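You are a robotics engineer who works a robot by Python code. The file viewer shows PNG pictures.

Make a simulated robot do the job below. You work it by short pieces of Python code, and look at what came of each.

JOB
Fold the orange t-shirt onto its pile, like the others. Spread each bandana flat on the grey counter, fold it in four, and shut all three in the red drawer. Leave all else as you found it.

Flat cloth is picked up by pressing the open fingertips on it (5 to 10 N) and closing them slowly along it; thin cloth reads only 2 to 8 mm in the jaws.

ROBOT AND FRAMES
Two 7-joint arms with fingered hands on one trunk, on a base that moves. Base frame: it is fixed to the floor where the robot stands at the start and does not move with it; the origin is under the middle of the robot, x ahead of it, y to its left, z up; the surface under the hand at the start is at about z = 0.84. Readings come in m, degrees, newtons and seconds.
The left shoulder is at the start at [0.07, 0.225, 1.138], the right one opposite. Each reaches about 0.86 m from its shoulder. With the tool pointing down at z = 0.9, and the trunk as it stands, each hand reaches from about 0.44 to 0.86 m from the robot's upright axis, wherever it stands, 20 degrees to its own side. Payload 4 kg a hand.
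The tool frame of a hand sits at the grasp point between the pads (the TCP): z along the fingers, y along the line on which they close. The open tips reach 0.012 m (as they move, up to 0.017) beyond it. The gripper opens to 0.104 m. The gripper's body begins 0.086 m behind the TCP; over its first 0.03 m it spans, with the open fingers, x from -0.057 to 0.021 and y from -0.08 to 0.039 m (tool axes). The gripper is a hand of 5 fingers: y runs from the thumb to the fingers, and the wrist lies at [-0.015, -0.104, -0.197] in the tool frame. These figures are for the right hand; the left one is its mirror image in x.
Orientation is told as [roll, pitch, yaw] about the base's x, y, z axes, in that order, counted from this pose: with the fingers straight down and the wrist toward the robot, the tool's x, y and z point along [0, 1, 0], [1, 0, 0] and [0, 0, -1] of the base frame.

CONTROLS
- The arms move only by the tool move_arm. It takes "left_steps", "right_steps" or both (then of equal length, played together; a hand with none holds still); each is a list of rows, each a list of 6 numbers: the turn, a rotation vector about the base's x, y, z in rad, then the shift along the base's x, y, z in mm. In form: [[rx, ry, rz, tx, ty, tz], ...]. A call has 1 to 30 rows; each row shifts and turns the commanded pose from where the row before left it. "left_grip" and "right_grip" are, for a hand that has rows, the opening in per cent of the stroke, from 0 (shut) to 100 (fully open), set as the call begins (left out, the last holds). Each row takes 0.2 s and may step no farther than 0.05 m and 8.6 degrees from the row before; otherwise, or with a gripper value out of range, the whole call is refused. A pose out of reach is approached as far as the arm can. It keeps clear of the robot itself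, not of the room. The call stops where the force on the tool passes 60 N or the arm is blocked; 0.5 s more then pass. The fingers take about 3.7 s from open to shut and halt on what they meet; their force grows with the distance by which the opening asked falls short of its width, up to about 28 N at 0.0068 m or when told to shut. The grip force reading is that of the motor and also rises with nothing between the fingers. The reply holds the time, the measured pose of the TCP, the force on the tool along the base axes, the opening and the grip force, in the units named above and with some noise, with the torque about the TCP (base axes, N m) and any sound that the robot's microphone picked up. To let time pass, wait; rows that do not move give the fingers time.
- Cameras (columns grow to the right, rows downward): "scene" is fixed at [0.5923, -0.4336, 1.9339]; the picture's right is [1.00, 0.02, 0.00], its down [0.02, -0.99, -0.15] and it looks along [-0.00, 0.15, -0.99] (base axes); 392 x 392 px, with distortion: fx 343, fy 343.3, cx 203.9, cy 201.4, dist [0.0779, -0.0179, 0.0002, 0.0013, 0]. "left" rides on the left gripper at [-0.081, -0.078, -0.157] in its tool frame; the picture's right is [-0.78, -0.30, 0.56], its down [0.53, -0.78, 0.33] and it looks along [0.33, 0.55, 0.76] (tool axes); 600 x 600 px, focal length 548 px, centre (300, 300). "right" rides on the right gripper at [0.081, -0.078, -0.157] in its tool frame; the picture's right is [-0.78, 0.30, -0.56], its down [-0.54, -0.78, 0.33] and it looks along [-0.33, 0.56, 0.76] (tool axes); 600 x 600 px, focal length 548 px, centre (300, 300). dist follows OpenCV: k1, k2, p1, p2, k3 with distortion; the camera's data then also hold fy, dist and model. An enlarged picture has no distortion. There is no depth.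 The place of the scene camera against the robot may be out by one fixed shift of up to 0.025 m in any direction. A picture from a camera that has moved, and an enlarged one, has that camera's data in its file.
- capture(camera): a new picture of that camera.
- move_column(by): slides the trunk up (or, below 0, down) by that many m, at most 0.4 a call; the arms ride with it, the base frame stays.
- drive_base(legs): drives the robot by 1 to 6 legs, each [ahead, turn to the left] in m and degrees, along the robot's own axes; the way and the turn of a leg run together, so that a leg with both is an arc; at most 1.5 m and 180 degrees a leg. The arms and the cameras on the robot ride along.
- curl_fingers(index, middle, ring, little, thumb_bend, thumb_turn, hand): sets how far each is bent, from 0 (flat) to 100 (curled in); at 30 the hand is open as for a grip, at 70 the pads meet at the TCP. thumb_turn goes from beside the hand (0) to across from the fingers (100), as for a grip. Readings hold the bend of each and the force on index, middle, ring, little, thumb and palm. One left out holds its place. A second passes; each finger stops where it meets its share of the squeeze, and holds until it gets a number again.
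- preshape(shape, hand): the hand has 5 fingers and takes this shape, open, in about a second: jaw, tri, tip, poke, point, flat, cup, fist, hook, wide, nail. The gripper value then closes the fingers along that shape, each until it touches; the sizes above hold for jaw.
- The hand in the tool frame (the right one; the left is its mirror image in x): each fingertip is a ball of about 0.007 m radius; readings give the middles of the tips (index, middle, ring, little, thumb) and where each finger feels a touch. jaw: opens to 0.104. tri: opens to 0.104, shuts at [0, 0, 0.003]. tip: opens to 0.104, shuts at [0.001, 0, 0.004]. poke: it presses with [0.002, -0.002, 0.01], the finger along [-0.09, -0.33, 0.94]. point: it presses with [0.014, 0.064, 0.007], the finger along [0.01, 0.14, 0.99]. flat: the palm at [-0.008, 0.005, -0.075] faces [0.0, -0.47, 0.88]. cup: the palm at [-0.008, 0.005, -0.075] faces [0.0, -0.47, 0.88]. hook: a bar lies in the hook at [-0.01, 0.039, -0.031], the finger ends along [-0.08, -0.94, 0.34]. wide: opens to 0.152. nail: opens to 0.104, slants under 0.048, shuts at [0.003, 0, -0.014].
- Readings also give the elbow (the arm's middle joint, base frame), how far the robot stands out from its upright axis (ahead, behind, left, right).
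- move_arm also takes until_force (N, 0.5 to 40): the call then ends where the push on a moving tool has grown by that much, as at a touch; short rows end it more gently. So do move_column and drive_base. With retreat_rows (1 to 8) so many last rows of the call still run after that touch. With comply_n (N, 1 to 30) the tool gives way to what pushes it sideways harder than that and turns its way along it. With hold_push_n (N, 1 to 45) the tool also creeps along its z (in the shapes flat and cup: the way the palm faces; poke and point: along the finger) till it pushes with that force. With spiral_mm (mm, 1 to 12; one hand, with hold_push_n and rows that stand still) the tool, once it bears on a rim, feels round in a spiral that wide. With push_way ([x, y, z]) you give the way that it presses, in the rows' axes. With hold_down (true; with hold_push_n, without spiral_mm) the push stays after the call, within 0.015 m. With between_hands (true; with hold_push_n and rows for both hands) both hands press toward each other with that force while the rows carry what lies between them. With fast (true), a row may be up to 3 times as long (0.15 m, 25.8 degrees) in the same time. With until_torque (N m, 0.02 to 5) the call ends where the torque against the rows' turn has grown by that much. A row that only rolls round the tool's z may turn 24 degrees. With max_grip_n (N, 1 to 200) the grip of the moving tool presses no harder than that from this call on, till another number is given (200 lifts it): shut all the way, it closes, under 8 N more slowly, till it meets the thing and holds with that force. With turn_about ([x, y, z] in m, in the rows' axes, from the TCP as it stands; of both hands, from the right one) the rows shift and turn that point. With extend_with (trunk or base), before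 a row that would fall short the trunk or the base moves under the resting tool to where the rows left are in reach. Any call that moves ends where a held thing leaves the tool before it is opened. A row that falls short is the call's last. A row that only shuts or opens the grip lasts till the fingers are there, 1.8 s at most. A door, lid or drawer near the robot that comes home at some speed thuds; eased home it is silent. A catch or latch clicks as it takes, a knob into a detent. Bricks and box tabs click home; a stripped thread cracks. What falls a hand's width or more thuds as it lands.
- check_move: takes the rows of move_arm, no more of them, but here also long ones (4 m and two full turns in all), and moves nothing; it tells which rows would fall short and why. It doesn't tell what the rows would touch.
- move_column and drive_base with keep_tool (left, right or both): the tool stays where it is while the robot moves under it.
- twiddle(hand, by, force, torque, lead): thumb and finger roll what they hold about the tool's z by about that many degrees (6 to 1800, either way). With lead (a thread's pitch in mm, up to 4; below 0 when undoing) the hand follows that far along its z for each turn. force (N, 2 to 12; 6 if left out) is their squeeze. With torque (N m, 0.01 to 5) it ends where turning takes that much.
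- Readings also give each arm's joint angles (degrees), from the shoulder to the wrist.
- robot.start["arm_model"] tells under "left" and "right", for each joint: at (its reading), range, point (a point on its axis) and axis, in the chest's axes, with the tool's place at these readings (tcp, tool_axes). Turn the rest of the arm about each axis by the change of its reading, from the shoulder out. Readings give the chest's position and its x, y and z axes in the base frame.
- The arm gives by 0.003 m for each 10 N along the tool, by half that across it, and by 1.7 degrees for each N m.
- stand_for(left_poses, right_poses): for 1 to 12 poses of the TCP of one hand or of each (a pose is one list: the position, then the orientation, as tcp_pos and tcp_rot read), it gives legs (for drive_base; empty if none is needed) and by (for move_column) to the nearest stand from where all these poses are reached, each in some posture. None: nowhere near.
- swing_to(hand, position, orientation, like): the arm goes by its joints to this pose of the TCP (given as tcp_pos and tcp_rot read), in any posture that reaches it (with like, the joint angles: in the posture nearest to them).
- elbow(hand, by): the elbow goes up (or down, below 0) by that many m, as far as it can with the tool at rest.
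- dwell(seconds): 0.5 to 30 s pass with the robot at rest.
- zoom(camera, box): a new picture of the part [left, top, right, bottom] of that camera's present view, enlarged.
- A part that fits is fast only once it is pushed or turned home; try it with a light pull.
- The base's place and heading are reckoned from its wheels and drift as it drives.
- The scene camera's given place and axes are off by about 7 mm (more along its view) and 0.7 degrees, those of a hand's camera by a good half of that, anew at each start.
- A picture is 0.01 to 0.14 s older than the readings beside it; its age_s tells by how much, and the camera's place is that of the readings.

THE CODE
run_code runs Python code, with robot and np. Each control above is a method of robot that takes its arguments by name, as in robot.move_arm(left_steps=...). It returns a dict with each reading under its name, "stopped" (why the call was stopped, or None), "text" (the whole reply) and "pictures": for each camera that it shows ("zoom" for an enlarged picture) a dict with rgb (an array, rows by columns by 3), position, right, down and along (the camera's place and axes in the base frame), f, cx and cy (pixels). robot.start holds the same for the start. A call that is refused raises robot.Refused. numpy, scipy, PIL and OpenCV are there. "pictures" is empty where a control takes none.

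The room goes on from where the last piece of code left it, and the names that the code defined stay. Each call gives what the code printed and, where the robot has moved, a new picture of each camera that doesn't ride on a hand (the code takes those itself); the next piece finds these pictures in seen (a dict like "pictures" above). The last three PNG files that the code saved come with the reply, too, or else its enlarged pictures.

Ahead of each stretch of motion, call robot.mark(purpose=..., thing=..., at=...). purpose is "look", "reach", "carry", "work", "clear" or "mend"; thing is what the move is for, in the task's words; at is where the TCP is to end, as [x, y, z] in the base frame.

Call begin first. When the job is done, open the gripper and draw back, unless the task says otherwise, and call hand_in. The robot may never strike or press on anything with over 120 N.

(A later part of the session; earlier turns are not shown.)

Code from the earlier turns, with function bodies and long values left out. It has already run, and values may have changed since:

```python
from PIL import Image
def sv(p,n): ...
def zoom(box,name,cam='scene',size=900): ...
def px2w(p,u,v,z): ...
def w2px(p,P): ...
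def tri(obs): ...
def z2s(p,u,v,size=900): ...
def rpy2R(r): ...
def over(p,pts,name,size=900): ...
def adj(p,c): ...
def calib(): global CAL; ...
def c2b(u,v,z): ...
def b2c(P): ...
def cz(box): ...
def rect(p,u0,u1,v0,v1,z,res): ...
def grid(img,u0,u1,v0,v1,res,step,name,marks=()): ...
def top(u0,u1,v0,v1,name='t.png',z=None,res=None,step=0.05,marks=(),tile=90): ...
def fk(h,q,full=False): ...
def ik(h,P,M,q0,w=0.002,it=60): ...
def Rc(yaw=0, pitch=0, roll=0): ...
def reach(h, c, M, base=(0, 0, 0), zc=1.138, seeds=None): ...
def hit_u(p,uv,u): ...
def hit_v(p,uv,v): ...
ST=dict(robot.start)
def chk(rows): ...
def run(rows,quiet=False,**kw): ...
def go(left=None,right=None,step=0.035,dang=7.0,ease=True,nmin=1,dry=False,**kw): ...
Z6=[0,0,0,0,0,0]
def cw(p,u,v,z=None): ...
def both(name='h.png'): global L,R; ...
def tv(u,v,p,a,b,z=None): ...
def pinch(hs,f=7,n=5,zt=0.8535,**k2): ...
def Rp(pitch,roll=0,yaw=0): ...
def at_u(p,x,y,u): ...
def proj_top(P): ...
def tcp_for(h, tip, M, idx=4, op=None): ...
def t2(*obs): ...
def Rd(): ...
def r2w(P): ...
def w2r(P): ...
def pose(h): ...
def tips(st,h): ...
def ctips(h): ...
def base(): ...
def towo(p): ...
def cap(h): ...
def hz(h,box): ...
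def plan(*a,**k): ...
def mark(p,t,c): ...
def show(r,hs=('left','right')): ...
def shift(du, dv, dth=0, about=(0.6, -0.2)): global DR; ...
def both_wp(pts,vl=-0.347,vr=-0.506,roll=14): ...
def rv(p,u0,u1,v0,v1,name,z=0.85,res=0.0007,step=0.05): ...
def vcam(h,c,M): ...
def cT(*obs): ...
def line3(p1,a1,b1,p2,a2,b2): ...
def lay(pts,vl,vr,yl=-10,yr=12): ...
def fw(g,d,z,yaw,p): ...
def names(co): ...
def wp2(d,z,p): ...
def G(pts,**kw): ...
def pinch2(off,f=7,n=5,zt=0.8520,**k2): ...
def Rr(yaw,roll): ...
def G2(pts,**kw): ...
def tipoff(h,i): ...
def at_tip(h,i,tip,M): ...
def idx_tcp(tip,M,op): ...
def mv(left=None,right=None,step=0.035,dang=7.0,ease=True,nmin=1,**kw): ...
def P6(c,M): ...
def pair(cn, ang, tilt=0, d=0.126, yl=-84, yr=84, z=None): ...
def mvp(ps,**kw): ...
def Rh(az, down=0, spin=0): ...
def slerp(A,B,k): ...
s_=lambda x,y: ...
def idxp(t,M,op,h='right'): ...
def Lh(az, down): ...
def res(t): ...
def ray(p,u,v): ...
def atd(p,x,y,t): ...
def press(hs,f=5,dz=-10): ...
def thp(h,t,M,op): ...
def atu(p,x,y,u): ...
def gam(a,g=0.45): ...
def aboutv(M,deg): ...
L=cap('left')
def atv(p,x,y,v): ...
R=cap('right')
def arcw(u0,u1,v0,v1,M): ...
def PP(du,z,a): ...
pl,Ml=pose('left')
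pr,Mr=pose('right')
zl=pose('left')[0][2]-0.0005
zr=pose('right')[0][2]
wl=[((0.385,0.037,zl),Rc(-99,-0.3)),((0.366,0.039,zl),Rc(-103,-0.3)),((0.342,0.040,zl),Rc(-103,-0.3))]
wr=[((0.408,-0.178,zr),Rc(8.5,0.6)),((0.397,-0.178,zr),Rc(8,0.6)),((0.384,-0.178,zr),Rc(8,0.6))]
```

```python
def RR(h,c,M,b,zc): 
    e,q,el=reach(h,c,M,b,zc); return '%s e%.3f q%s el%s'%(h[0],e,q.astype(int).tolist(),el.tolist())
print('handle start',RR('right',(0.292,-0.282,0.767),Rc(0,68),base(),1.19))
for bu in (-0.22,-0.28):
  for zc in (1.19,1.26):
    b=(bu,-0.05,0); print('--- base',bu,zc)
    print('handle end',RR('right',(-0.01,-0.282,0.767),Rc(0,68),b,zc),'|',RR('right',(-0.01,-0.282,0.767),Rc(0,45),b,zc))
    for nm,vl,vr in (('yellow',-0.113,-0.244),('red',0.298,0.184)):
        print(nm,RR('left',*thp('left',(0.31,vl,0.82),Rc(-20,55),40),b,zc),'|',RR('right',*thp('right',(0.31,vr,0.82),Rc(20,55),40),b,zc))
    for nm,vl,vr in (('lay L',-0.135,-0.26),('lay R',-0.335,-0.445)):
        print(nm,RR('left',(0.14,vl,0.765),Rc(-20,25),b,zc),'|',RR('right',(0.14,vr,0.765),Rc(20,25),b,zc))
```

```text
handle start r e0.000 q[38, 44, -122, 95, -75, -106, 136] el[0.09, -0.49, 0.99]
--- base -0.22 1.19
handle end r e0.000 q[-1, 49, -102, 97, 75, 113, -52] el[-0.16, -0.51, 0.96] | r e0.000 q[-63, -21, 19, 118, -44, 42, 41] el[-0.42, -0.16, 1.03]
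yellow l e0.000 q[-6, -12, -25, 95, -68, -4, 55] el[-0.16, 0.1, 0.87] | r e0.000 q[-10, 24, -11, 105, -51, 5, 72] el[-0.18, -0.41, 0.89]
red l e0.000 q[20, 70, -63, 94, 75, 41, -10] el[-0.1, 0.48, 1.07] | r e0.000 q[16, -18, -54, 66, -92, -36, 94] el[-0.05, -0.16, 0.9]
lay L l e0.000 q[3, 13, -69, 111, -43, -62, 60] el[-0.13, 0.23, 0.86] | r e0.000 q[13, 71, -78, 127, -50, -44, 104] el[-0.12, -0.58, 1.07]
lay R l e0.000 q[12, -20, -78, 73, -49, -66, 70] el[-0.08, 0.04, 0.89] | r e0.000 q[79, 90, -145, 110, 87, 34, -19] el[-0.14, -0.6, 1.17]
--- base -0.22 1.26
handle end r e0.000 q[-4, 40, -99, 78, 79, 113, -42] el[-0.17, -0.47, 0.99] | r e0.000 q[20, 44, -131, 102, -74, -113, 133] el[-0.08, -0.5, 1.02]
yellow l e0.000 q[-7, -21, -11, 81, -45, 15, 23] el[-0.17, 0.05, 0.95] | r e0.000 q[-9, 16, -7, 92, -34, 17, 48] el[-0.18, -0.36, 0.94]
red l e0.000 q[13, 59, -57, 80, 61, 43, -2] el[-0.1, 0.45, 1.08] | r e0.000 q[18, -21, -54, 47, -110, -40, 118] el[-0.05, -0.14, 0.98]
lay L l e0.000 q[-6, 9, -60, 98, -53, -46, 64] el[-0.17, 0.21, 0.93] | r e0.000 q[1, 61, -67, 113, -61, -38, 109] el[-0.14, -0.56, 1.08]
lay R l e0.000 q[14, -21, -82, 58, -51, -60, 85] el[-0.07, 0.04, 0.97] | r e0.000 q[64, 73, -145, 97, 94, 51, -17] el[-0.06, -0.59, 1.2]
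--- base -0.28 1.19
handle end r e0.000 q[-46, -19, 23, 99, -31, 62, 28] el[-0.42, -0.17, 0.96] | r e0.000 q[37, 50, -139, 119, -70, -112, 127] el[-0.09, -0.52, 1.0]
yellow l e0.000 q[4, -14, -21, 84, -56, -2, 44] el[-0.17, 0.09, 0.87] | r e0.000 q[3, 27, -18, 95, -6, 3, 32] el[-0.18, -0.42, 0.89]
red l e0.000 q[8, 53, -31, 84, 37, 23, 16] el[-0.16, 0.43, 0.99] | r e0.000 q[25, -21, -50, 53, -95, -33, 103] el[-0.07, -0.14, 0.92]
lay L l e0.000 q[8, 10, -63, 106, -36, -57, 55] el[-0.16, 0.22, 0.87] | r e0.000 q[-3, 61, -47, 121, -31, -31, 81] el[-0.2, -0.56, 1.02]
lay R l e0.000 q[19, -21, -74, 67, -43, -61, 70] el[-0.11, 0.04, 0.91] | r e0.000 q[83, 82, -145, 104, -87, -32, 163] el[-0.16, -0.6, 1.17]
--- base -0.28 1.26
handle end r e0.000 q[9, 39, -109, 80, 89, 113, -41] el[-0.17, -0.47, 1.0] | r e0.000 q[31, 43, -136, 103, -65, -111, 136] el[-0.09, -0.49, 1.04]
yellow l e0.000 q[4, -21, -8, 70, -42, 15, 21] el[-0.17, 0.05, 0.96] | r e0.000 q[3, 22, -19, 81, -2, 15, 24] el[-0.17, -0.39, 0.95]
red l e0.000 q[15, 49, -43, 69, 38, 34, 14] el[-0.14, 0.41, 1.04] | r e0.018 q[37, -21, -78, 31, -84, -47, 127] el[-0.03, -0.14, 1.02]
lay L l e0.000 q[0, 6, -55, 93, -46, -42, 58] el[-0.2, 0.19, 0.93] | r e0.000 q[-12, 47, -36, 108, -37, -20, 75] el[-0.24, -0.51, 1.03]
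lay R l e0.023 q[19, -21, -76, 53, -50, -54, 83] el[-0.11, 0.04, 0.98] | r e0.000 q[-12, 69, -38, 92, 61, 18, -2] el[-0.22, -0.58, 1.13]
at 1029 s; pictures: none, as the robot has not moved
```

```python
pl,Ml=pose('left'); pr,Mr=pose('right')
MH=Rc(0,68)
wl=[((pl[0],pl[1],0.895),Rc(-100,0)),((0.335,0.045,0.94),Rc(-75,12)),((0.325,0.045,0.965),Rc(-48,28)),((0.32,0.04,0.975),Rc(-28,42)),((0.32,0.035,0.975),Rc(-20,50))]
wr=[((pr[0],pr[1],0.895),Rc(8,3)),((0.32,-0.225,0.92),Rc(6,25)),((0.245,-0.27,0.87),Rc(3,50)),((0.228,-0.282,0.80),Rc(0,64)),((0.250,-0.282,0.772),MH)]
go(left=wl,right=wr,step=0.028,dang=6.5,dry=True)
mark('reach','red drawer',(0.292,-0.282,0.767))
mv(left=wl,right=wr,step=0.028,dang=6.5,left_grip=45,right_grip=34)
print(ctips('right'),ST['right_joint angles'])
both('h.png')
top(0.18,0.54,-0.42,0.38,'t.png',z=0.769,marks=[tuple(t) for h in ('right',) for t in ctips(h)])
```

```text
19 rows right hand would fall short: row 8, 9 (row 8: joint 4 at its end (1 is at the shoulder); short by 0.011 m and 2.0 degrees; another posture of the arm reaches the last pose; with extend_with the robot looks for a place from which the rows are in reach)
left fingertips at the last pose, as now bent (base frame): [[0.354, -0.068, 1.005], [0.363, -0.054, 1.007], [0.371, -0.04, 1.008], [0.371, -0.021, 1.019], [0.304, -0.027, 0.931]]
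right fingertips at the last pose, as now bent (base frame): [[0.204, -0.334, 0.81], [0.2, -0.35, 0.811], [0.192, -0.366, 0.813], [0.175, -0.377, 0.819], [0.165, -0.33, 0.72]]
Traceback (most recent call last):
  File "code360", line 8, in <module>
    mv(left=wl,right=wr,step=0.028,dang=6.5,left_grip=45,right_grip=34)
    ~~^^^^^^^^^^^^^^^^^^^^^^^^^^^^^^^^^^^^^^^^^^^^^^^^^^^^^^^^^^^^^^^^^
  File "code177", line 6, in mv
    if 'every row is in reach' not in t: raise RuntimeError('NOT RUN: '+t.split('\n')[0])
                                         ^^^^^^^^^^^^^^^^^^^^^^^^^^^^^^^^^^^^^^^^^^^^^^^^
RuntimeError: NOT RUN: right hand would fall short: row 8, 9 (row 8: joint 4 at its end (1 is at the shoulder); short by 0.011 m and 2.0 degrees; another posture of the arm reaches the last pose; with extend_with the robot looks for a place from which the rows are in reach)
at 1029 s; pictures: scene
```

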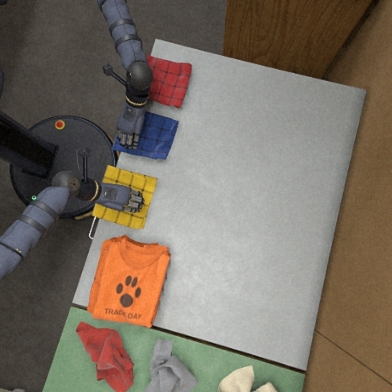

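```python
wl=[((pl[0],pl[1],0.89),Rc(-100,0)),((0.36,0.045,0.92),Rc(-72,14)),((0.39,0.045,0.935),Rc(-45,28))]
wr=[((pr[0],pr[1],0.89),Rc(8,3)),((0.385,-0.21,0.91),Rc(6,20)),((0.385,-0.24,0.92),Rc(4,38))]
mark('clear','blue and yellow bandanas',wr[-1][0])
mv(left=wl,right=wr,step=0.028,dang=7,left_grip=45,right_grip=34)
mark('reach','red drawer',(0.292,-0.282,0.767))
show(robot.drive_base(legs=[[-0.135,0]]))
print(base())
wl=[((0.27,0.04,0.935),Rc(-30,42)),((0.28,0.035,0.935),Rc(-20,52))]
wr=[((0.238,-0.275,0.84),Rc(1,60)),((0.252,-0.282,0.772),MH)]
go(left=wl,right=wr,step=0.028,dang=6.5,dry=True)
go(right=wr+[((0.292,-0.282,0.767),MH),((0.15,-0.282,0.767),MH),((-0.01,-0.282,0.767),MH)],dry=True)
top(0.18,0.54,-0.42,0.38,'t.png',z=0.85)
```

```text
L c [0.389  0.0457 0.9313] rot [-0.3, -27.6, -59.5] F [1.7, 1.2, -1.6] op 0.0463 gf 0.0 elb [0.09 0.44 1.05]
R c [ 0.3831 -0.2402  0.9153] rot [0.4, -37.1, -10.2] F [-2.9, -0.6, -1.0] op 0.0343 gf 0.0 elb [ 0.13 -0.55  1.14]
  t 1032.3 chest z 1.1872 ['stops so far: 2, the hardest at 76 N']
L c [0.2539 0.0454 0.9305] rot [-0.3, -27.5, -59.6] F [2.4, 1.7, -0.6] op 0.0463 gf 0.1 elb [-0.05  0.44  1.05]
R c [ 0.247  -0.2398  0.9153] rot [0.4, -37.3, -10.3] F [-0.8, -1.5, 0.1] op 0.0343 gf 0.1 elb [-0.01 -0.55  1.14]
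  t 1034.2 chest z 1.1872 ['stops so far: 2, the hardest at 76 N']
(-0.2576, -0.0504, -0.2)
9 rows every row is in reach
left fingertips at the last pose, as now bent (base frame): [[0.305, -0.052, 0.957], [0.314, -0.038, 0.957], [0.322, -0.023, 0.96], [0.323, -0.005, 0.969], [0.276, -0.025, 0.91]]
right fingertips at the last pose, as now bent (base frame): [[0.199, -0.332, 0.794], [0.194, -0.349, 0.794], [0.187, -0.364, 0.796], [0.173, -0.375, 0.803], [0.178, -0.333, 0.748]]
18 rows every row is in reach
right fingertips at the last pose, as now bent (base frame): [[-0.055, -0.267, 0.789], [-0.06, -0.284, 0.789], [-0.067, -0.299, 0.79], [-0.081, -0.311, 0.798], [-0.076, -0.268, 0.743]]
top: u=0.540-row*0.00080, v=0.380-col*0.00080
at 1034 s; pictures: scene, t.png
```

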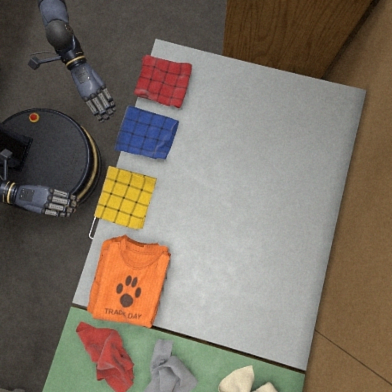

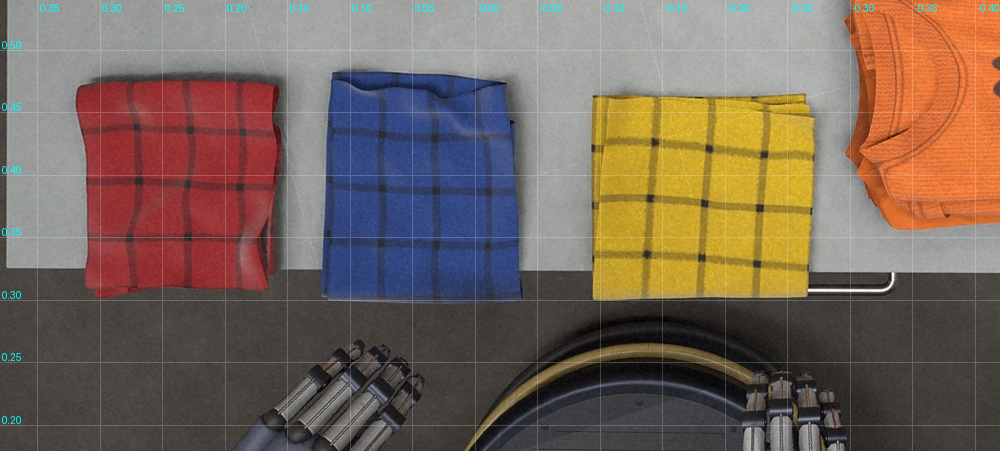

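```python
mv(left=wl,right=wr,step=0.028,dang=6.5)
print(ctips('right'),ST['right_joint angles'])
both('h.png')
top(0.18,0.40,-0.40,-0.15,'t.png',z=0.785,marks=[tuple(t) for h in ('right',) for t in ctips(h)])
```

```text
L c [0.279  0.0354 0.9353] rot [-0.1, -52.0, -34.3] F [1.5, 1.5, -1.6] op 0.0463 gf 0.2 elb [-0.15  0.32  0.89]
R c [ 0.2512 -0.2822  0.7729] rot [0.2, -68.0, -14.2] F [-2.1, -2.3, -1.3] op 0.0343 gf 0.0 elb [-0.02 -0.48  1.  ]
  t 1036.5 chest z 1.1871 ['stops so far: 2, the hardest at 76 N']
[[ 0.2636 -0.2758  0.7946]
 [ 0.2642 -0.2931  0.7942]
 [ 0.2604 -0.3105  0.7955]
 [ 0.2501 -0.3243  0.8031]
 [ 0.2445 -0.2819  0.7486]] [45.0, 41.3, -117.9, 87.7, -67.9, -95.3, 140.4]
top: u=0.400-row*0.00025, v=-0.150-col*0.00025
at 1036 s; pictures: scene, h.png, t.png
```

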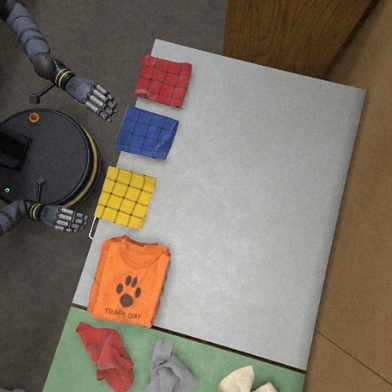

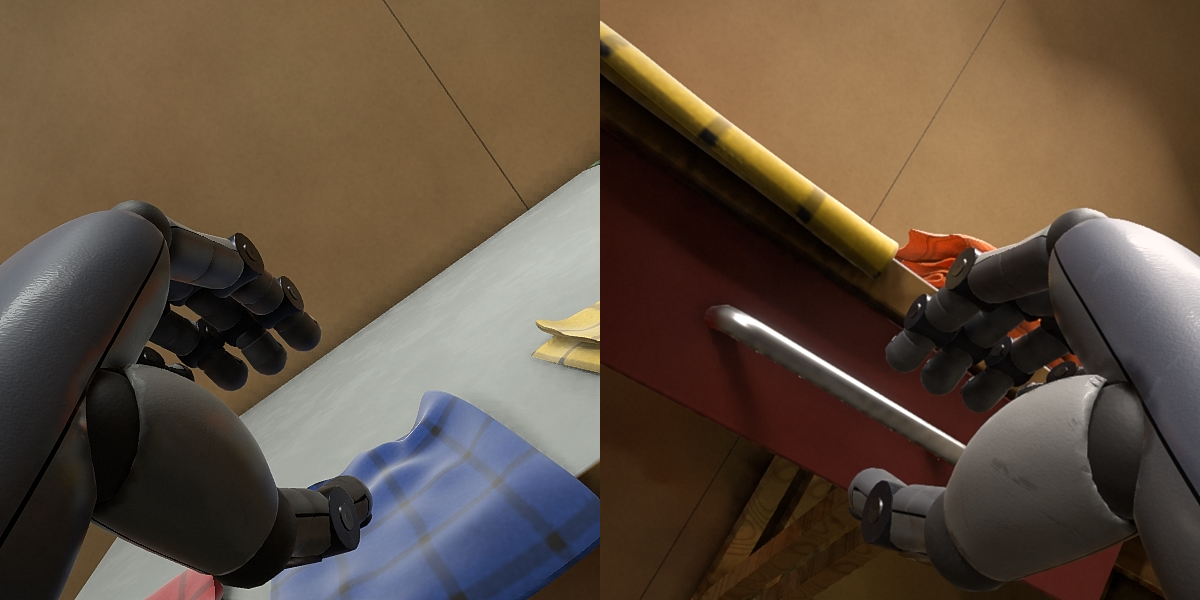

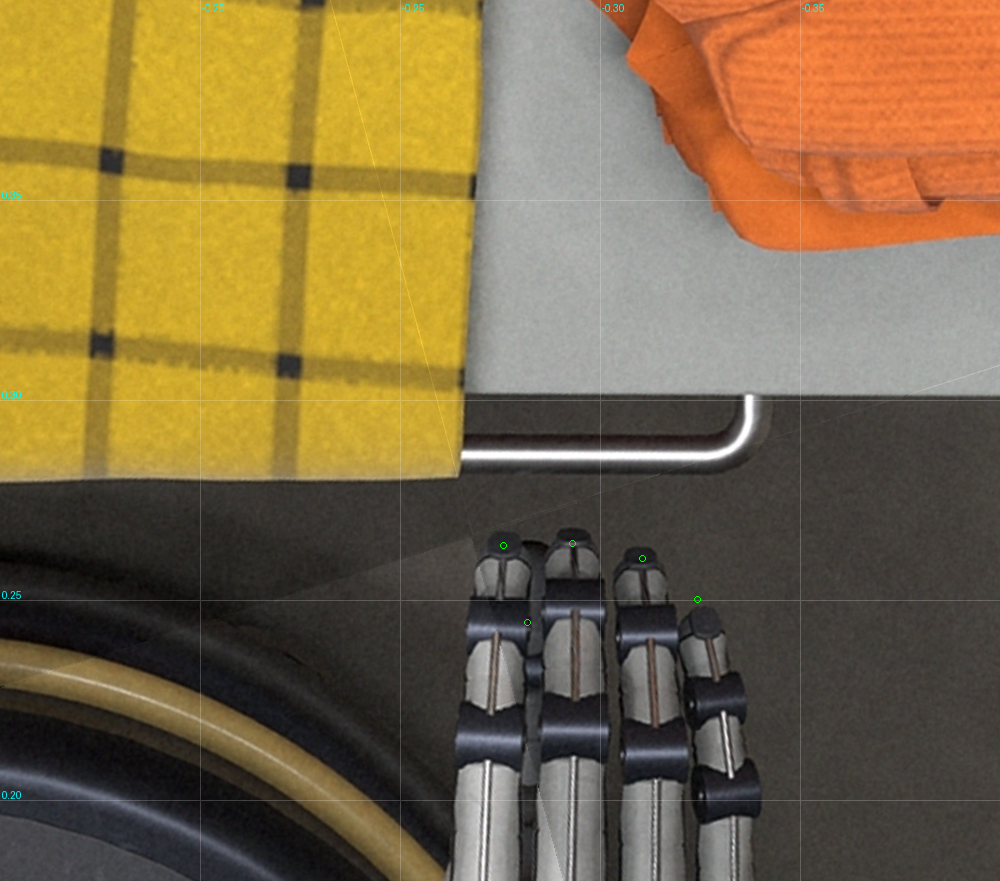

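```python
for u in (0.278,0.282,0.286): print(atu(R,250,386,u),atu(R,340,440,u),atu(R,150,329,u))
print('front bottom edge',atu(R,170,450,0.335),atu(R,20,375,0.335),'top',atu(R,100,178,0.335),'right end',atu(R,520,545,0.335),atu(R,503,598,0.335))
print('yellow crease low edge',atu(R,265,275,0.305),atu(R,100,160,0.305),'front',atu(R,115,135,0.298))
```

```text
[ 0.278  -0.2691  0.7734] [ 0.278  -0.3144  0.7733] [ 0.278  -0.2259  0.7726]
[ 0.282  -0.2705  0.7736] [ 0.282  -0.3167  0.7735] [ 0.282  -0.2265  0.7728]
[ 0.286  -0.272   0.7739] [ 0.286  -0.3191  0.7738] [ 0.286  -0.2271  0.773 ]
front bottom edge [ 0.335  -0.2711  0.7334] [ 0.335  -0.199   0.7324] top [ 0.335  -0.1801  0.821 ] right end [ 0.335  -0.4926  0.7779] [ 0.335  -0.4961  0.7458]
yellow crease low edge [ 0.305  -0.2592  0.8194] [ 0.305  -0.1785  0.82  ] front [ 0.298  -0.1782  0.8297]
at 1036 s; pictures: none, as the robot has not moved
```

```python
shift(-0.002,0)
mv(right=[((0.272,-0.283,0.777),MH),((0.292,-0.283,0.770),MH)],step=0.012,right_grip=26)
show(robot.move_arm(right_steps=[Z6]*6,right_grip=0),['right'])
print(ctips('right'),ST['right_finger forces'],ST.get('right_touch'))
R=cap('right'); Image.fromarray(gam(R['rgb'])).resize((900,900),Image.LANCZOS).save('h.png')
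```

```text
R c [ 0.2922 -0.2826  0.7693] rot [-0.1, -68.1, -14.6] F [-2.1, -2.6, 0.3] op 0.0269 gf 0.0 elb [-0.   -0.47  1.  ]
  t 1038.0 chest z 1.1867 ['stops so far: 2, the hardest at 76 N']
R c [ 0.2936 -0.2827  0.7683] rot [-1.8, -67.9, -13.0] F [2.8, -3.2, 1.0] op 0.0 gf 27.6 elb [-0.   -0.47  1.  ]
  t 1040.5 chest z 1.1867 ['right_touch: [[0.007, 0.0071, -0.011], -, [-0.0288, 0.0044, -0.0067], [-0.0431, 0.0059, -0.011], [0.0003, -0.0016, -0.0036]]', 'stops so far: 2, the hardest at 76 N']
[[ 0.2984 -0.2767  0.7708]
 [ 0.2949 -0.2927  0.7686]
 [ 0.295  -0.3109  0.7724]
 [ 0.2862 -0.3258  0.7822]
 [ 0.2939 -0.2836  0.7636]] [1.6, 0.0, 3.5, 6.9, 26.7, 0.1] [[0.007, 0.0071, -0.011], None, [-0.0288, 0.0044, -0.0067], [-0.0431, 0.0059, -0.011], [0.0003, -0.0016, -0.0036]]
at 1041 s; pictures: scene, h.png
```

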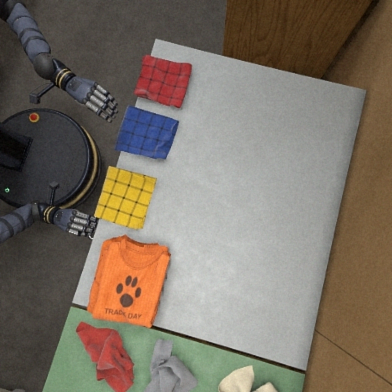

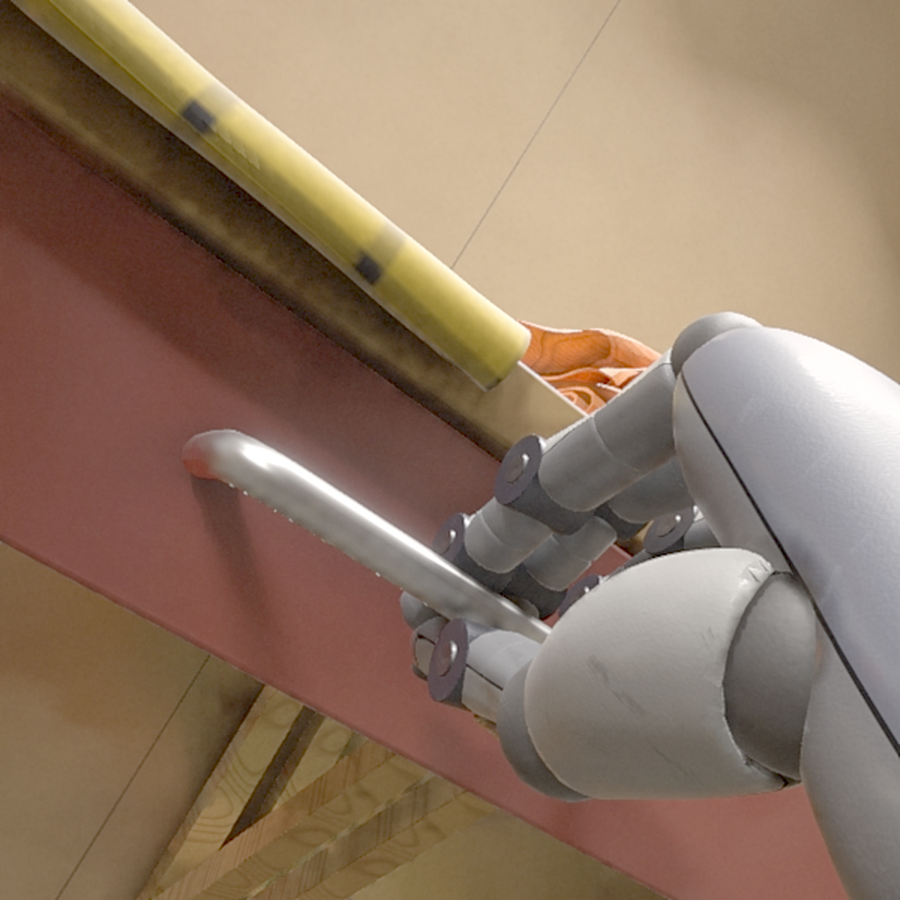

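```python
pr,Mr=pose('right')
mark('work','red drawer',(0.0,pr[1],pr[2]))
mv(right=[((pr[0]-0.07,pr[1],pr[2]),Mr)],step=0.006,ease=False,until_force=25)
print(ST['right_finger forces'])
top(0.10,0.50,-0.55,0.0,'t.png',z=0.81)
both('h.png')
```

```text
R c [ 0.2238 -0.2832  0.7683] rot [-1.8, -67.9, -12.9] F [3.4, -0.4, 0.8] op 0.0 gf 27.4 elb [-0.03 -0.49  0.99]
  t 1043.7 chest z 1.1872 ['right_touch: [[0.0077, 0.0063, -0.0109], -, [-0.0275, 0.0049, -0.0072], [-0.0431, 0.0062, -0.0113], [0.0014, -0.0016, -0.0049]]', 'stops so far: 2, the hardest at 76 N']
[2.0, 0.0, 4.1, 7.2, 26.7, 0.1]
top: u=0.500-row*0.00055, v=0.000-col*0.00055
at 1044 s; pictures: scene, t.png, h.png
```

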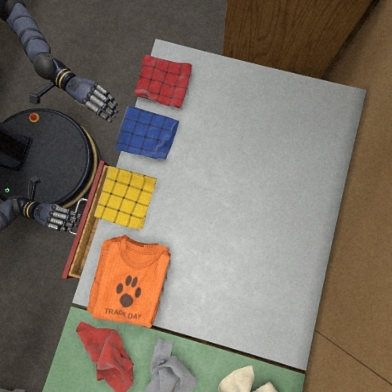

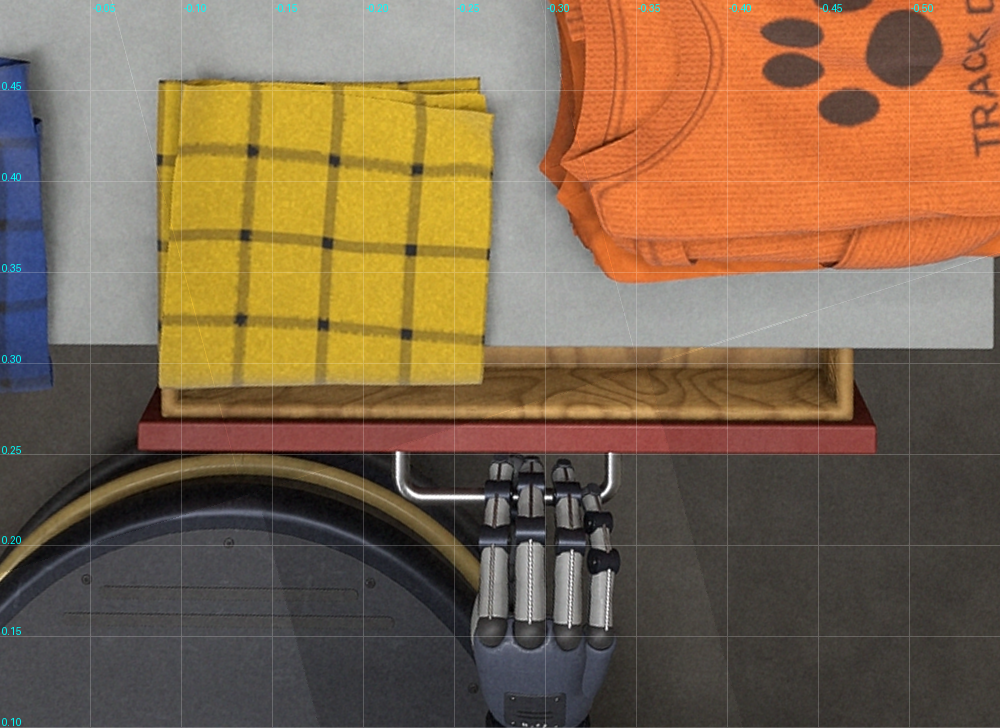

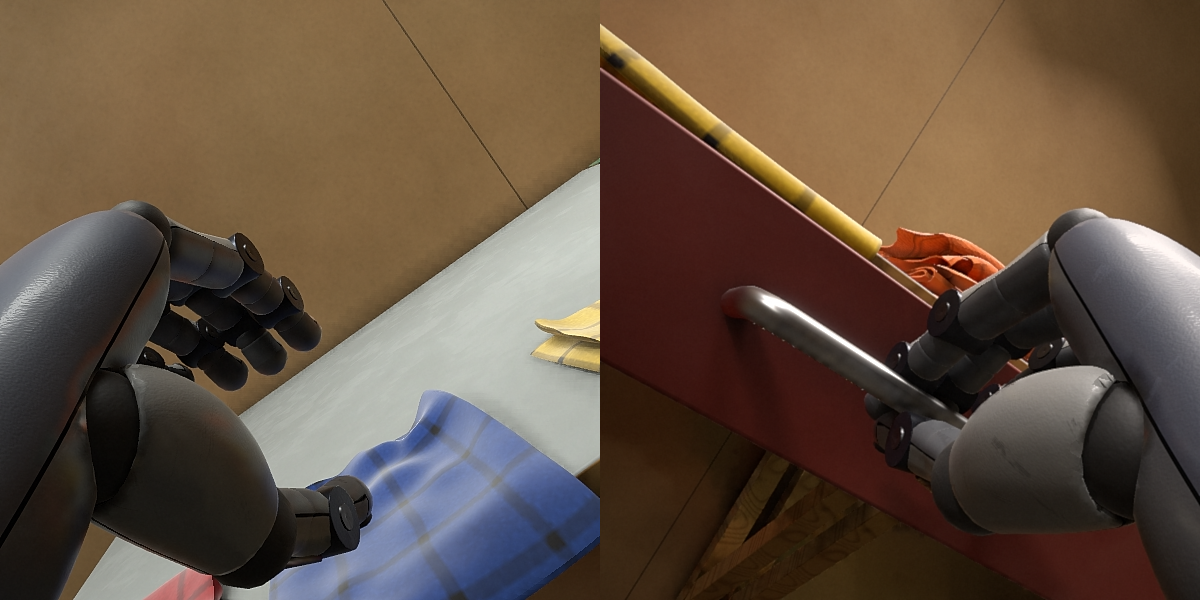

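```python
pr,Mr=pose('right')
mv(right=[((0.115,pr[1],pr[2]),Mr)],step=0.014,ease=False,comply_n=10)
pr2,_=pose('right')
mv(right=[((-0.02,pr2[1],pr2[2]),Mr)],step=0.005,ease=False,until_force=12)
print(ST['right_finger forces'],ST['right_joint angles'])
top(-0.08,0.50,-0.55,0.03,'t.png',z=0.80)
```

```text
R c [ 0.1143 -0.2834  0.7682] rot [-1.5, -67.9, -13.2] F [0.9, -1.6, -1.1] op 0.0 gf 27.4 elb [-0.08 -0.5   0.98]
  t 1045.7 chest z 1.1871 ['right_touch: [[0.0083, 0.0074, -0.0115], -, [-0.0281, 0.005, -0.0063], [-0.0429, 0.006, -0.0112], [0.0011, -0.002, -0.0051]]', 'stops so far: 2, the hardest at 76 N']
R c [-0.019  -0.2838  0.7681] rot [-1.7, -68.0, -13.1] F [2.2, -1.3, 0.4] op 0.0 gf 28.0 elb [-0.22 -0.52  0.96]
  t 1051.5 chest z 1.1875 ['right_touch: [[0.0083, 0.0071, -0.0116], -, [-0.028, 0.0051, -0.0068], [-0.0428, 0.0068, -0.0106], [0.001, -0.0018, -0.0046]]', 'stops so far: 2, the hardest at 76 N']
[2.6, 0.1, 3.4, 5.9, 27.4, 0.0] [-7.6, 50.5, -88.3, 99.3, -107.0, -103.0, 128.9]
top: u=0.500-row*0.00058, v=0.030-col*0.00058
at 1052 s; pictures: scene, t.png
```

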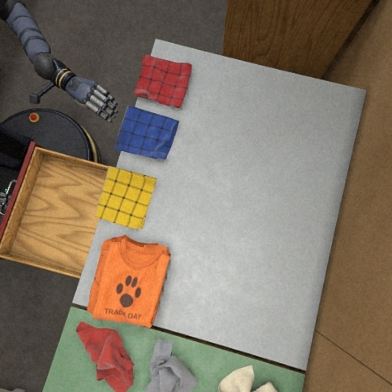

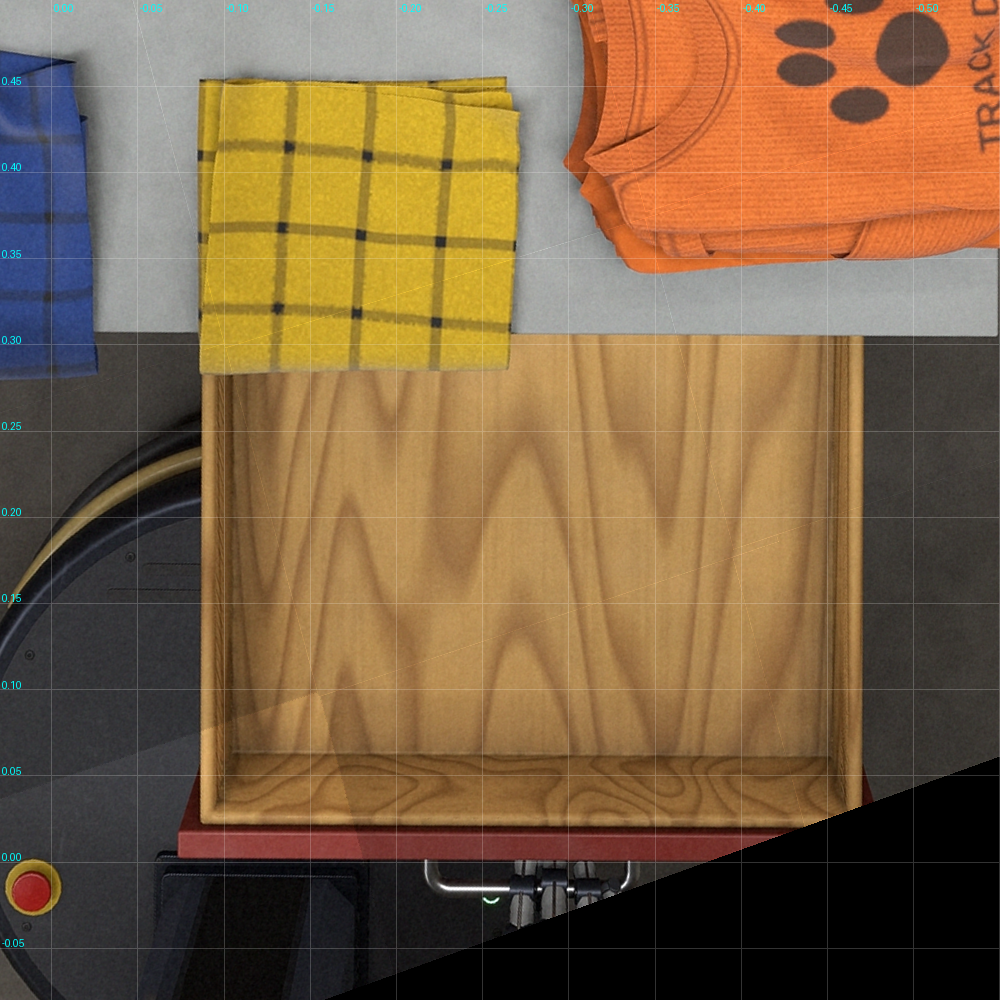

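```python
pr2,Mr=pose('right')
mv(right=[((-0.06,pr2[1],pr2[2]),Mr)],step=0.005,ease=False,until_force=10)
print(ST['right_finger forces'],ST['right_joint angles'])
both('h.png')
```

```text
R c [-0.0595 -0.2838  0.7681] rot [-1.6, -68.0, -13.2] F [0.8, -1.9, -2.5] op 0.0 gf 27.9 elb [-0.26 -0.51  0.97]
  t 1053.7 chest z 1.1871 ['right_touch: [[0.008, 0.007, -0.0117], -, [-0.0279, 0.0055, -0.007], [-0.0427, 0.007, -0.0109], [0.001, -0.0016, -0.0051]]', 'stops so far: 2, the hardest at 76 N']
[2.6, 0.0, 3.2, 6.0, 27.7, 0.0] [-17.5, 49.5, -81.7, 97.8, -113.4, -103.4, 130.0]
at 1054 s; pictures: scene, h.png
```

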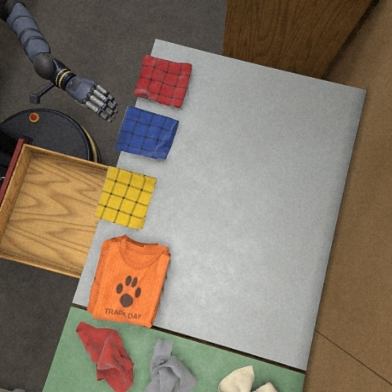

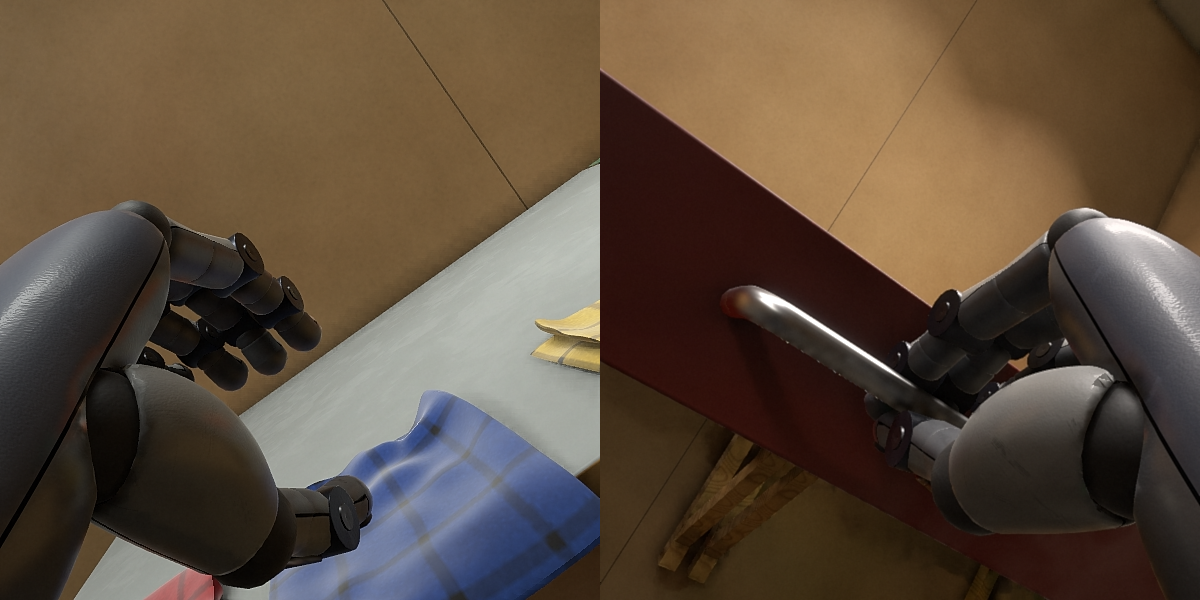

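```python
pr,Mr=pose('right')
mark('clear','red drawer',(-0.10,pr[1],0.79))
show(robot.move_arm(right_steps=[Z6]*4,right_grip=26),['right'])
ML5=Rc(-20,55); MR5=Rc(20,55); VL,VR=-0.121,-0.242
wr=[((-0.098,-0.284,0.782),MH),((-0.10,-0.284,0.85),Rc(0,68)),((-0.04,-0.28,0.89),Rc(4,68)),((0.10,-0.27,0.895),Rc(12,62)),((0.225,-0.262,0.872),Rc(19,56)),thp('right',(0.268,VR-0.005,0.808),MR5,52)]
pl,Ml=pose('left')
wl=[((0.277,0.03,0.935),Ml),((0.272,0.015,0.932),Ml),((0.265,-0.015,0.925),Ml),((0.255,-0.07,0.908),Rc(-20,54)),((0.255,-0.112,0.878),ML5),thp('left',(0.268,VL+0.002,0.812),ML5,52)]
go(left=wl,right=wr,step=0.03,dang=6.5,dry=True)
```

```text
R c [-0.062  -0.2841  0.7696] rot [0.0, -68.1, -14.7] F [-1.7, -1.8, -1.9] op 0.0264 gf 0.1 elb [-0.26 -0.51  0.97]
  t 1055.5 chest z 1.1871 ['stops so far: 2, the hardest at 76 N']
20 rows every row is in reach
left fingertips at the last pose, as now bent (base frame): [[0.271, -0.208, 0.865], [0.281, -0.194, 0.865], [0.288, -0.18, 0.868], [0.289, -0.161, 0.877], [0.245, -0.183, 0.816]]
right fingertips at the last pose, as now bent (base frame): [[0.243, -0.296, 0.852], [0.245, -0.313, 0.853], [0.243, -0.329, 0.855], [0.236, -0.345, 0.864], [0.219, -0.305, 0.818]]
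at 1056 s; pictures: scene
```

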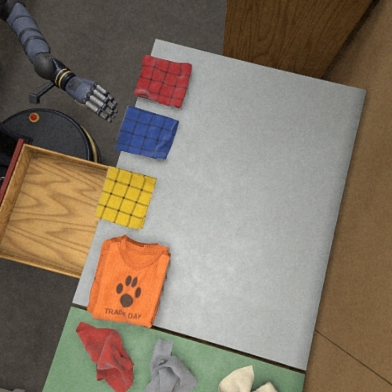

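```python
mark('reach','yellow bandana',wr[-1][0])
mv(left=wl,right=wr,step=0.03,dang=6.5,left_grip=52,right_grip=52)
print(ctips('left'),ctips('right'))
both('h.png')
top(-0.05,0.50,-0.50,0.05,'t.png',z=0.865,marks=[tuple(t) for h in ('left','right') for t in ctips(h)[:3]])
```

```text
L c [ 0.2851 -0.1245  0.843 ] rot [-0.1, -55.0, -33.7] F [2.0, 1.3, -2.0] op 0.0526 gf 0.1 elb [-0.17  0.14  0.86]
R c [ 0.2845 -0.2405  0.838 ] rot [-0.3, -55.0, 6.0] F [-0.9, -2.9, -0.9] op 0.0538 gf 0.0 elb [-0.13 -0.53  0.98]
  t 1060.5 chest z 1.1868 ['stops so far: 2, the hardest at 76 N']
[[ 0.3051 -0.1376  0.8679]
 [ 0.3104 -0.1219  0.8679]
 [ 0.3137 -0.1061  0.8712]
 [ 0.3102 -0.0875  0.8802]
 [ 0.2689 -0.1182  0.8136]] [[ 0.3043 -0.2272  0.8642]
 [ 0.3099 -0.2429  0.8639]
 [ 0.3128 -0.2598  0.867 ]
 [ 0.3095 -0.2763  0.8752]
 [ 0.268  -0.2476  0.8082]]
top: u=0.500-row*0.00055, v=0.050-col*0.00055
at 1061 s; pictures: scene, h.png, t.png
```

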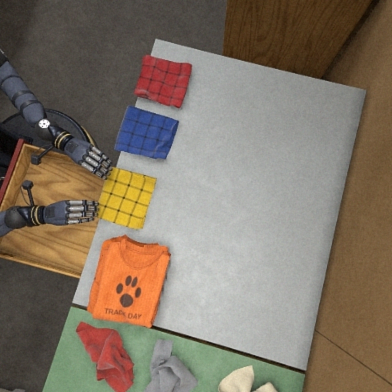

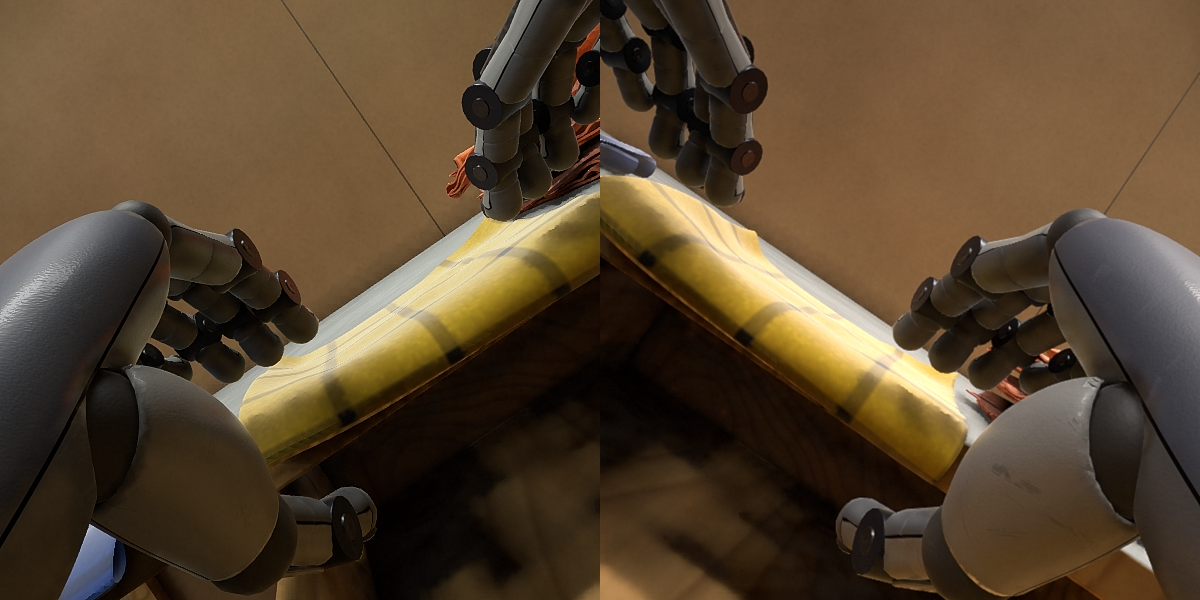

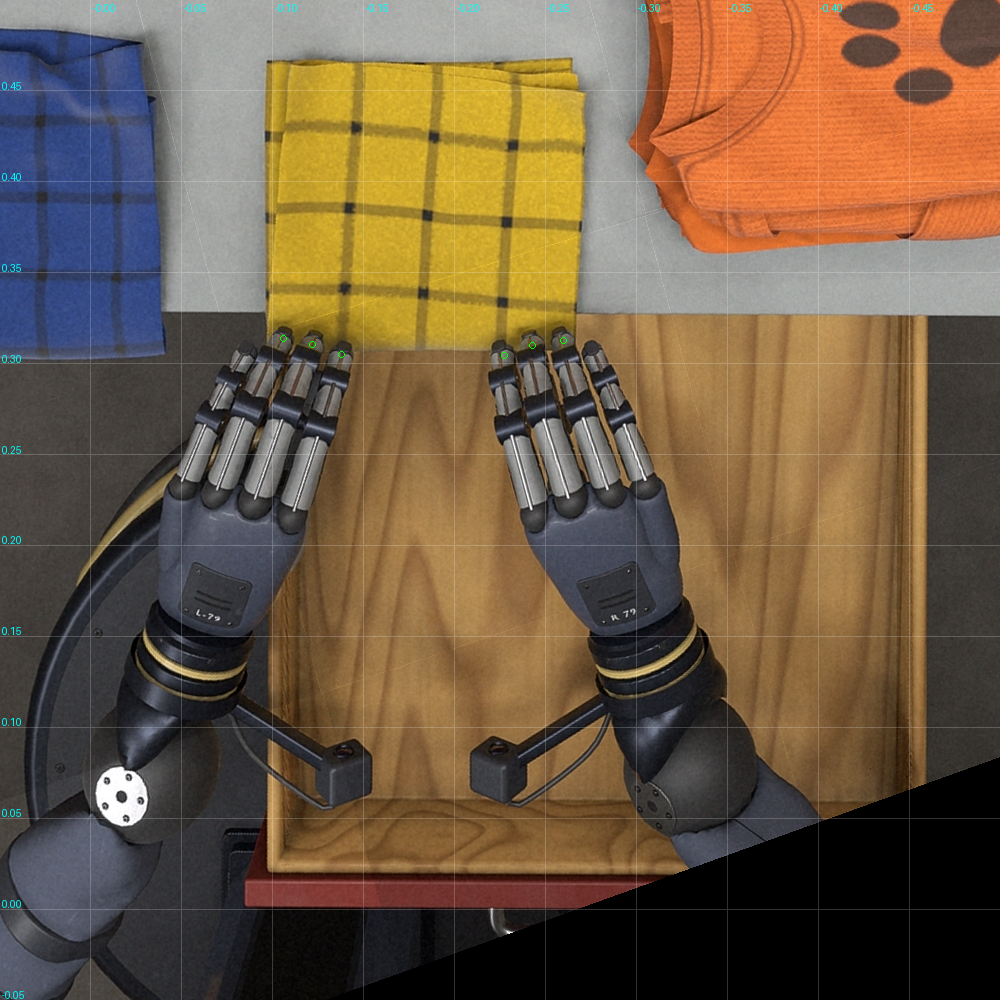

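```python
print(t2((L,454,356),(R,144,337)),t2((L,347,417),(R,48,259)),t2((L,561,292),(R,243,414)))
a=hz('left',[200,260,600,600]); b=hz('right',[0,260,400,600])
Image.fromarray(np.hstack([gam(a['rgb']),gam(b['rgb'])])).resize((1800,900),Image.LANCZOS).save('h.png')
```

```text
(array([ 0.2964, -0.1778,  0.8274]), array([0.0007, 0.0007])) (array([ 0.2949, -0.1333,  0.8313]), array([0.0006, 0.0006])) (array([ 0.2975, -0.2235,  0.8245]), array([0.0007, 0.0007]))
at 1061 s; pictures: h.png
```

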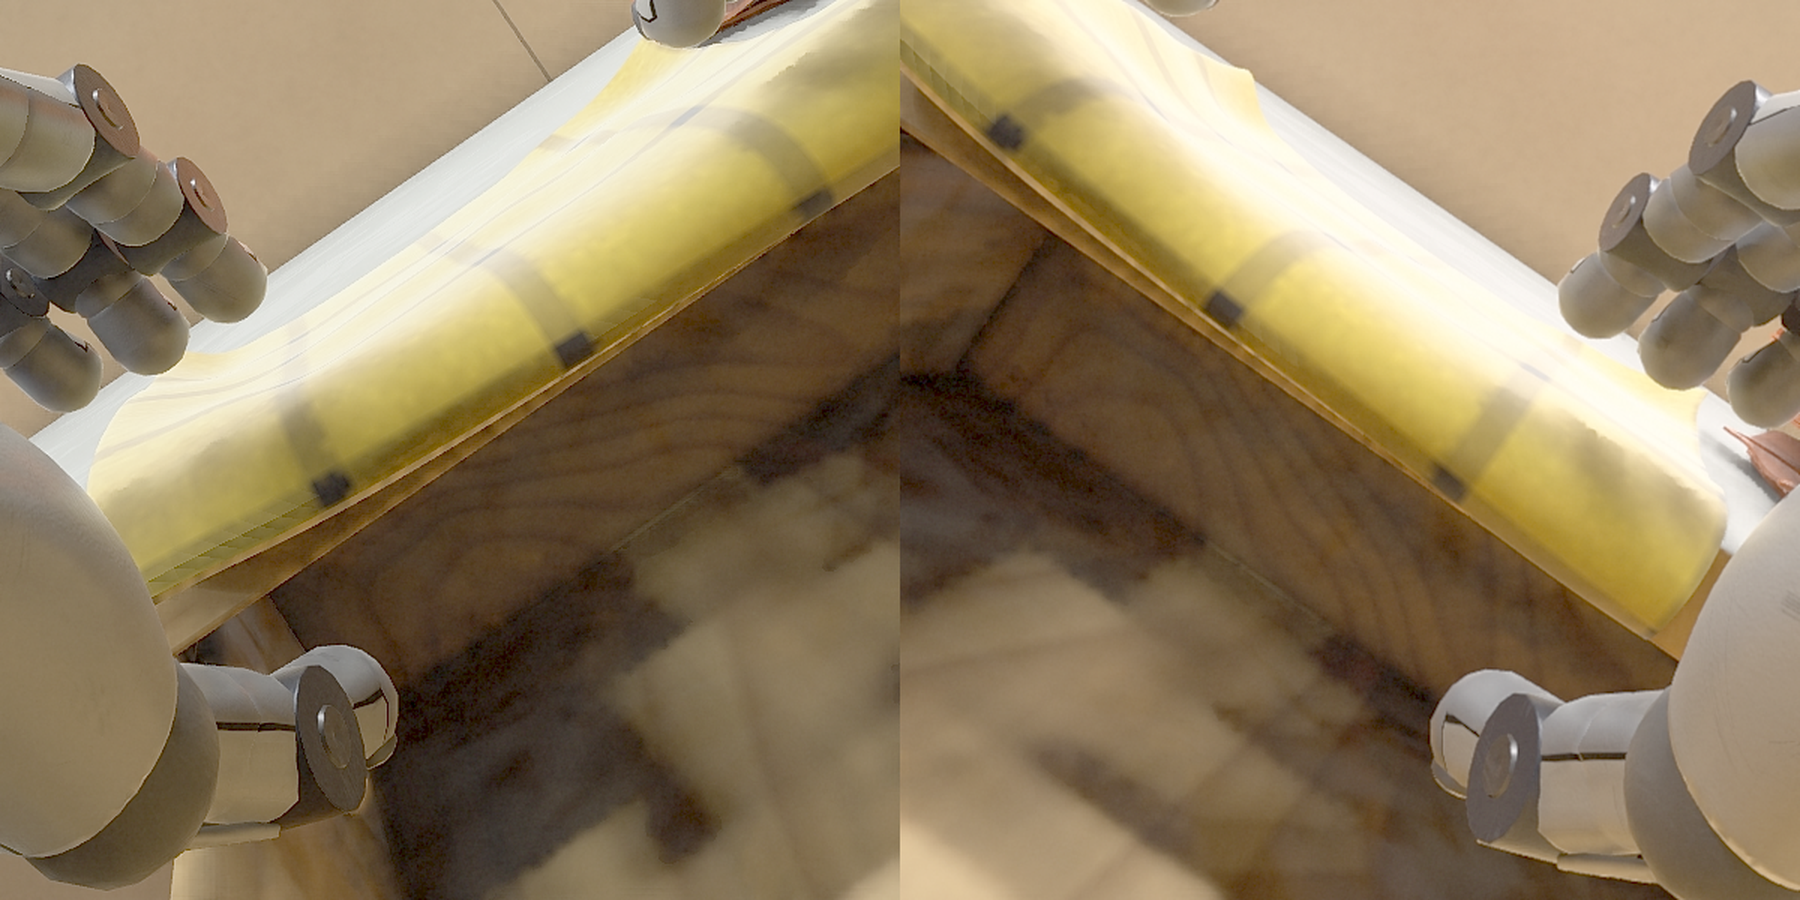

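```python
s=600/900
print('back-left floor corner',atv(b,65*s,372*s,-0.098),'wall top there',atv(b,143*s,245*s,-0.098))
pathL=[(0.292,0.812),(0.308,0.813),(0.3115,0.820),(0.311,0.832),(0.3115,0.841)]
pathR=[(0.292,0.807),(0.308,0.808),(0.3115,0.817),(0.311,0.830),(0.3115,0.841)]
mv(left=[thp('left',(u,VL-0.003,z),ML5,52) for u,z in pathL],right=[thp('right',(u,VR,z),MR5,52) for u,z in pathR],step=0.008)
print(ctips('left'),ctips('right'))
both('h.png')
```

```text
back-left floor corner [ 0.4407 -0.098   0.7437] wall top there [ 0.4343 -0.098   0.7864]
L c [ 0.328  -0.1305  0.8709] rot [-0.2, -55.0, -34.1] F [1.9, 0.8, -3.3] op 0.0533 gf 0.0 elb [-0.1   0.17  0.87]
R c [ 0.3282 -0.2369  0.8711] rot [-0.2, -55.0, 6.0] F [-1.7, -2.3, -2.0] op 0.0542 gf 0.1 elb [-0.1  -0.52  0.99]
  t 1063.4 chest z 1.1871 ['left_touch: [-, -, -, -, [0.0021, -0.0316, 0.0092]]', 'right_touch: [-, -, -, -, [-0.0023, -0.0316, 0.0093]]', 'stops so far: 2, the hardest at 76 N']
[[ 0.3478 -0.1438  0.8958]
 [ 0.3533 -0.1281  0.8958]
 [ 0.3566 -0.1123  0.8991]
 [ 0.3534 -0.0937  0.9081]
 [ 0.3118 -0.1241  0.8415]] [[ 0.3481 -0.2236  0.8973]
 [ 0.3537 -0.2393  0.8969]
 [ 0.3566 -0.2561  0.9   ]
 [ 0.3533 -0.2726  0.9082]
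 [ 0.3117 -0.244   0.8413]]
at 1063 s; pictures: scene, h.png
```

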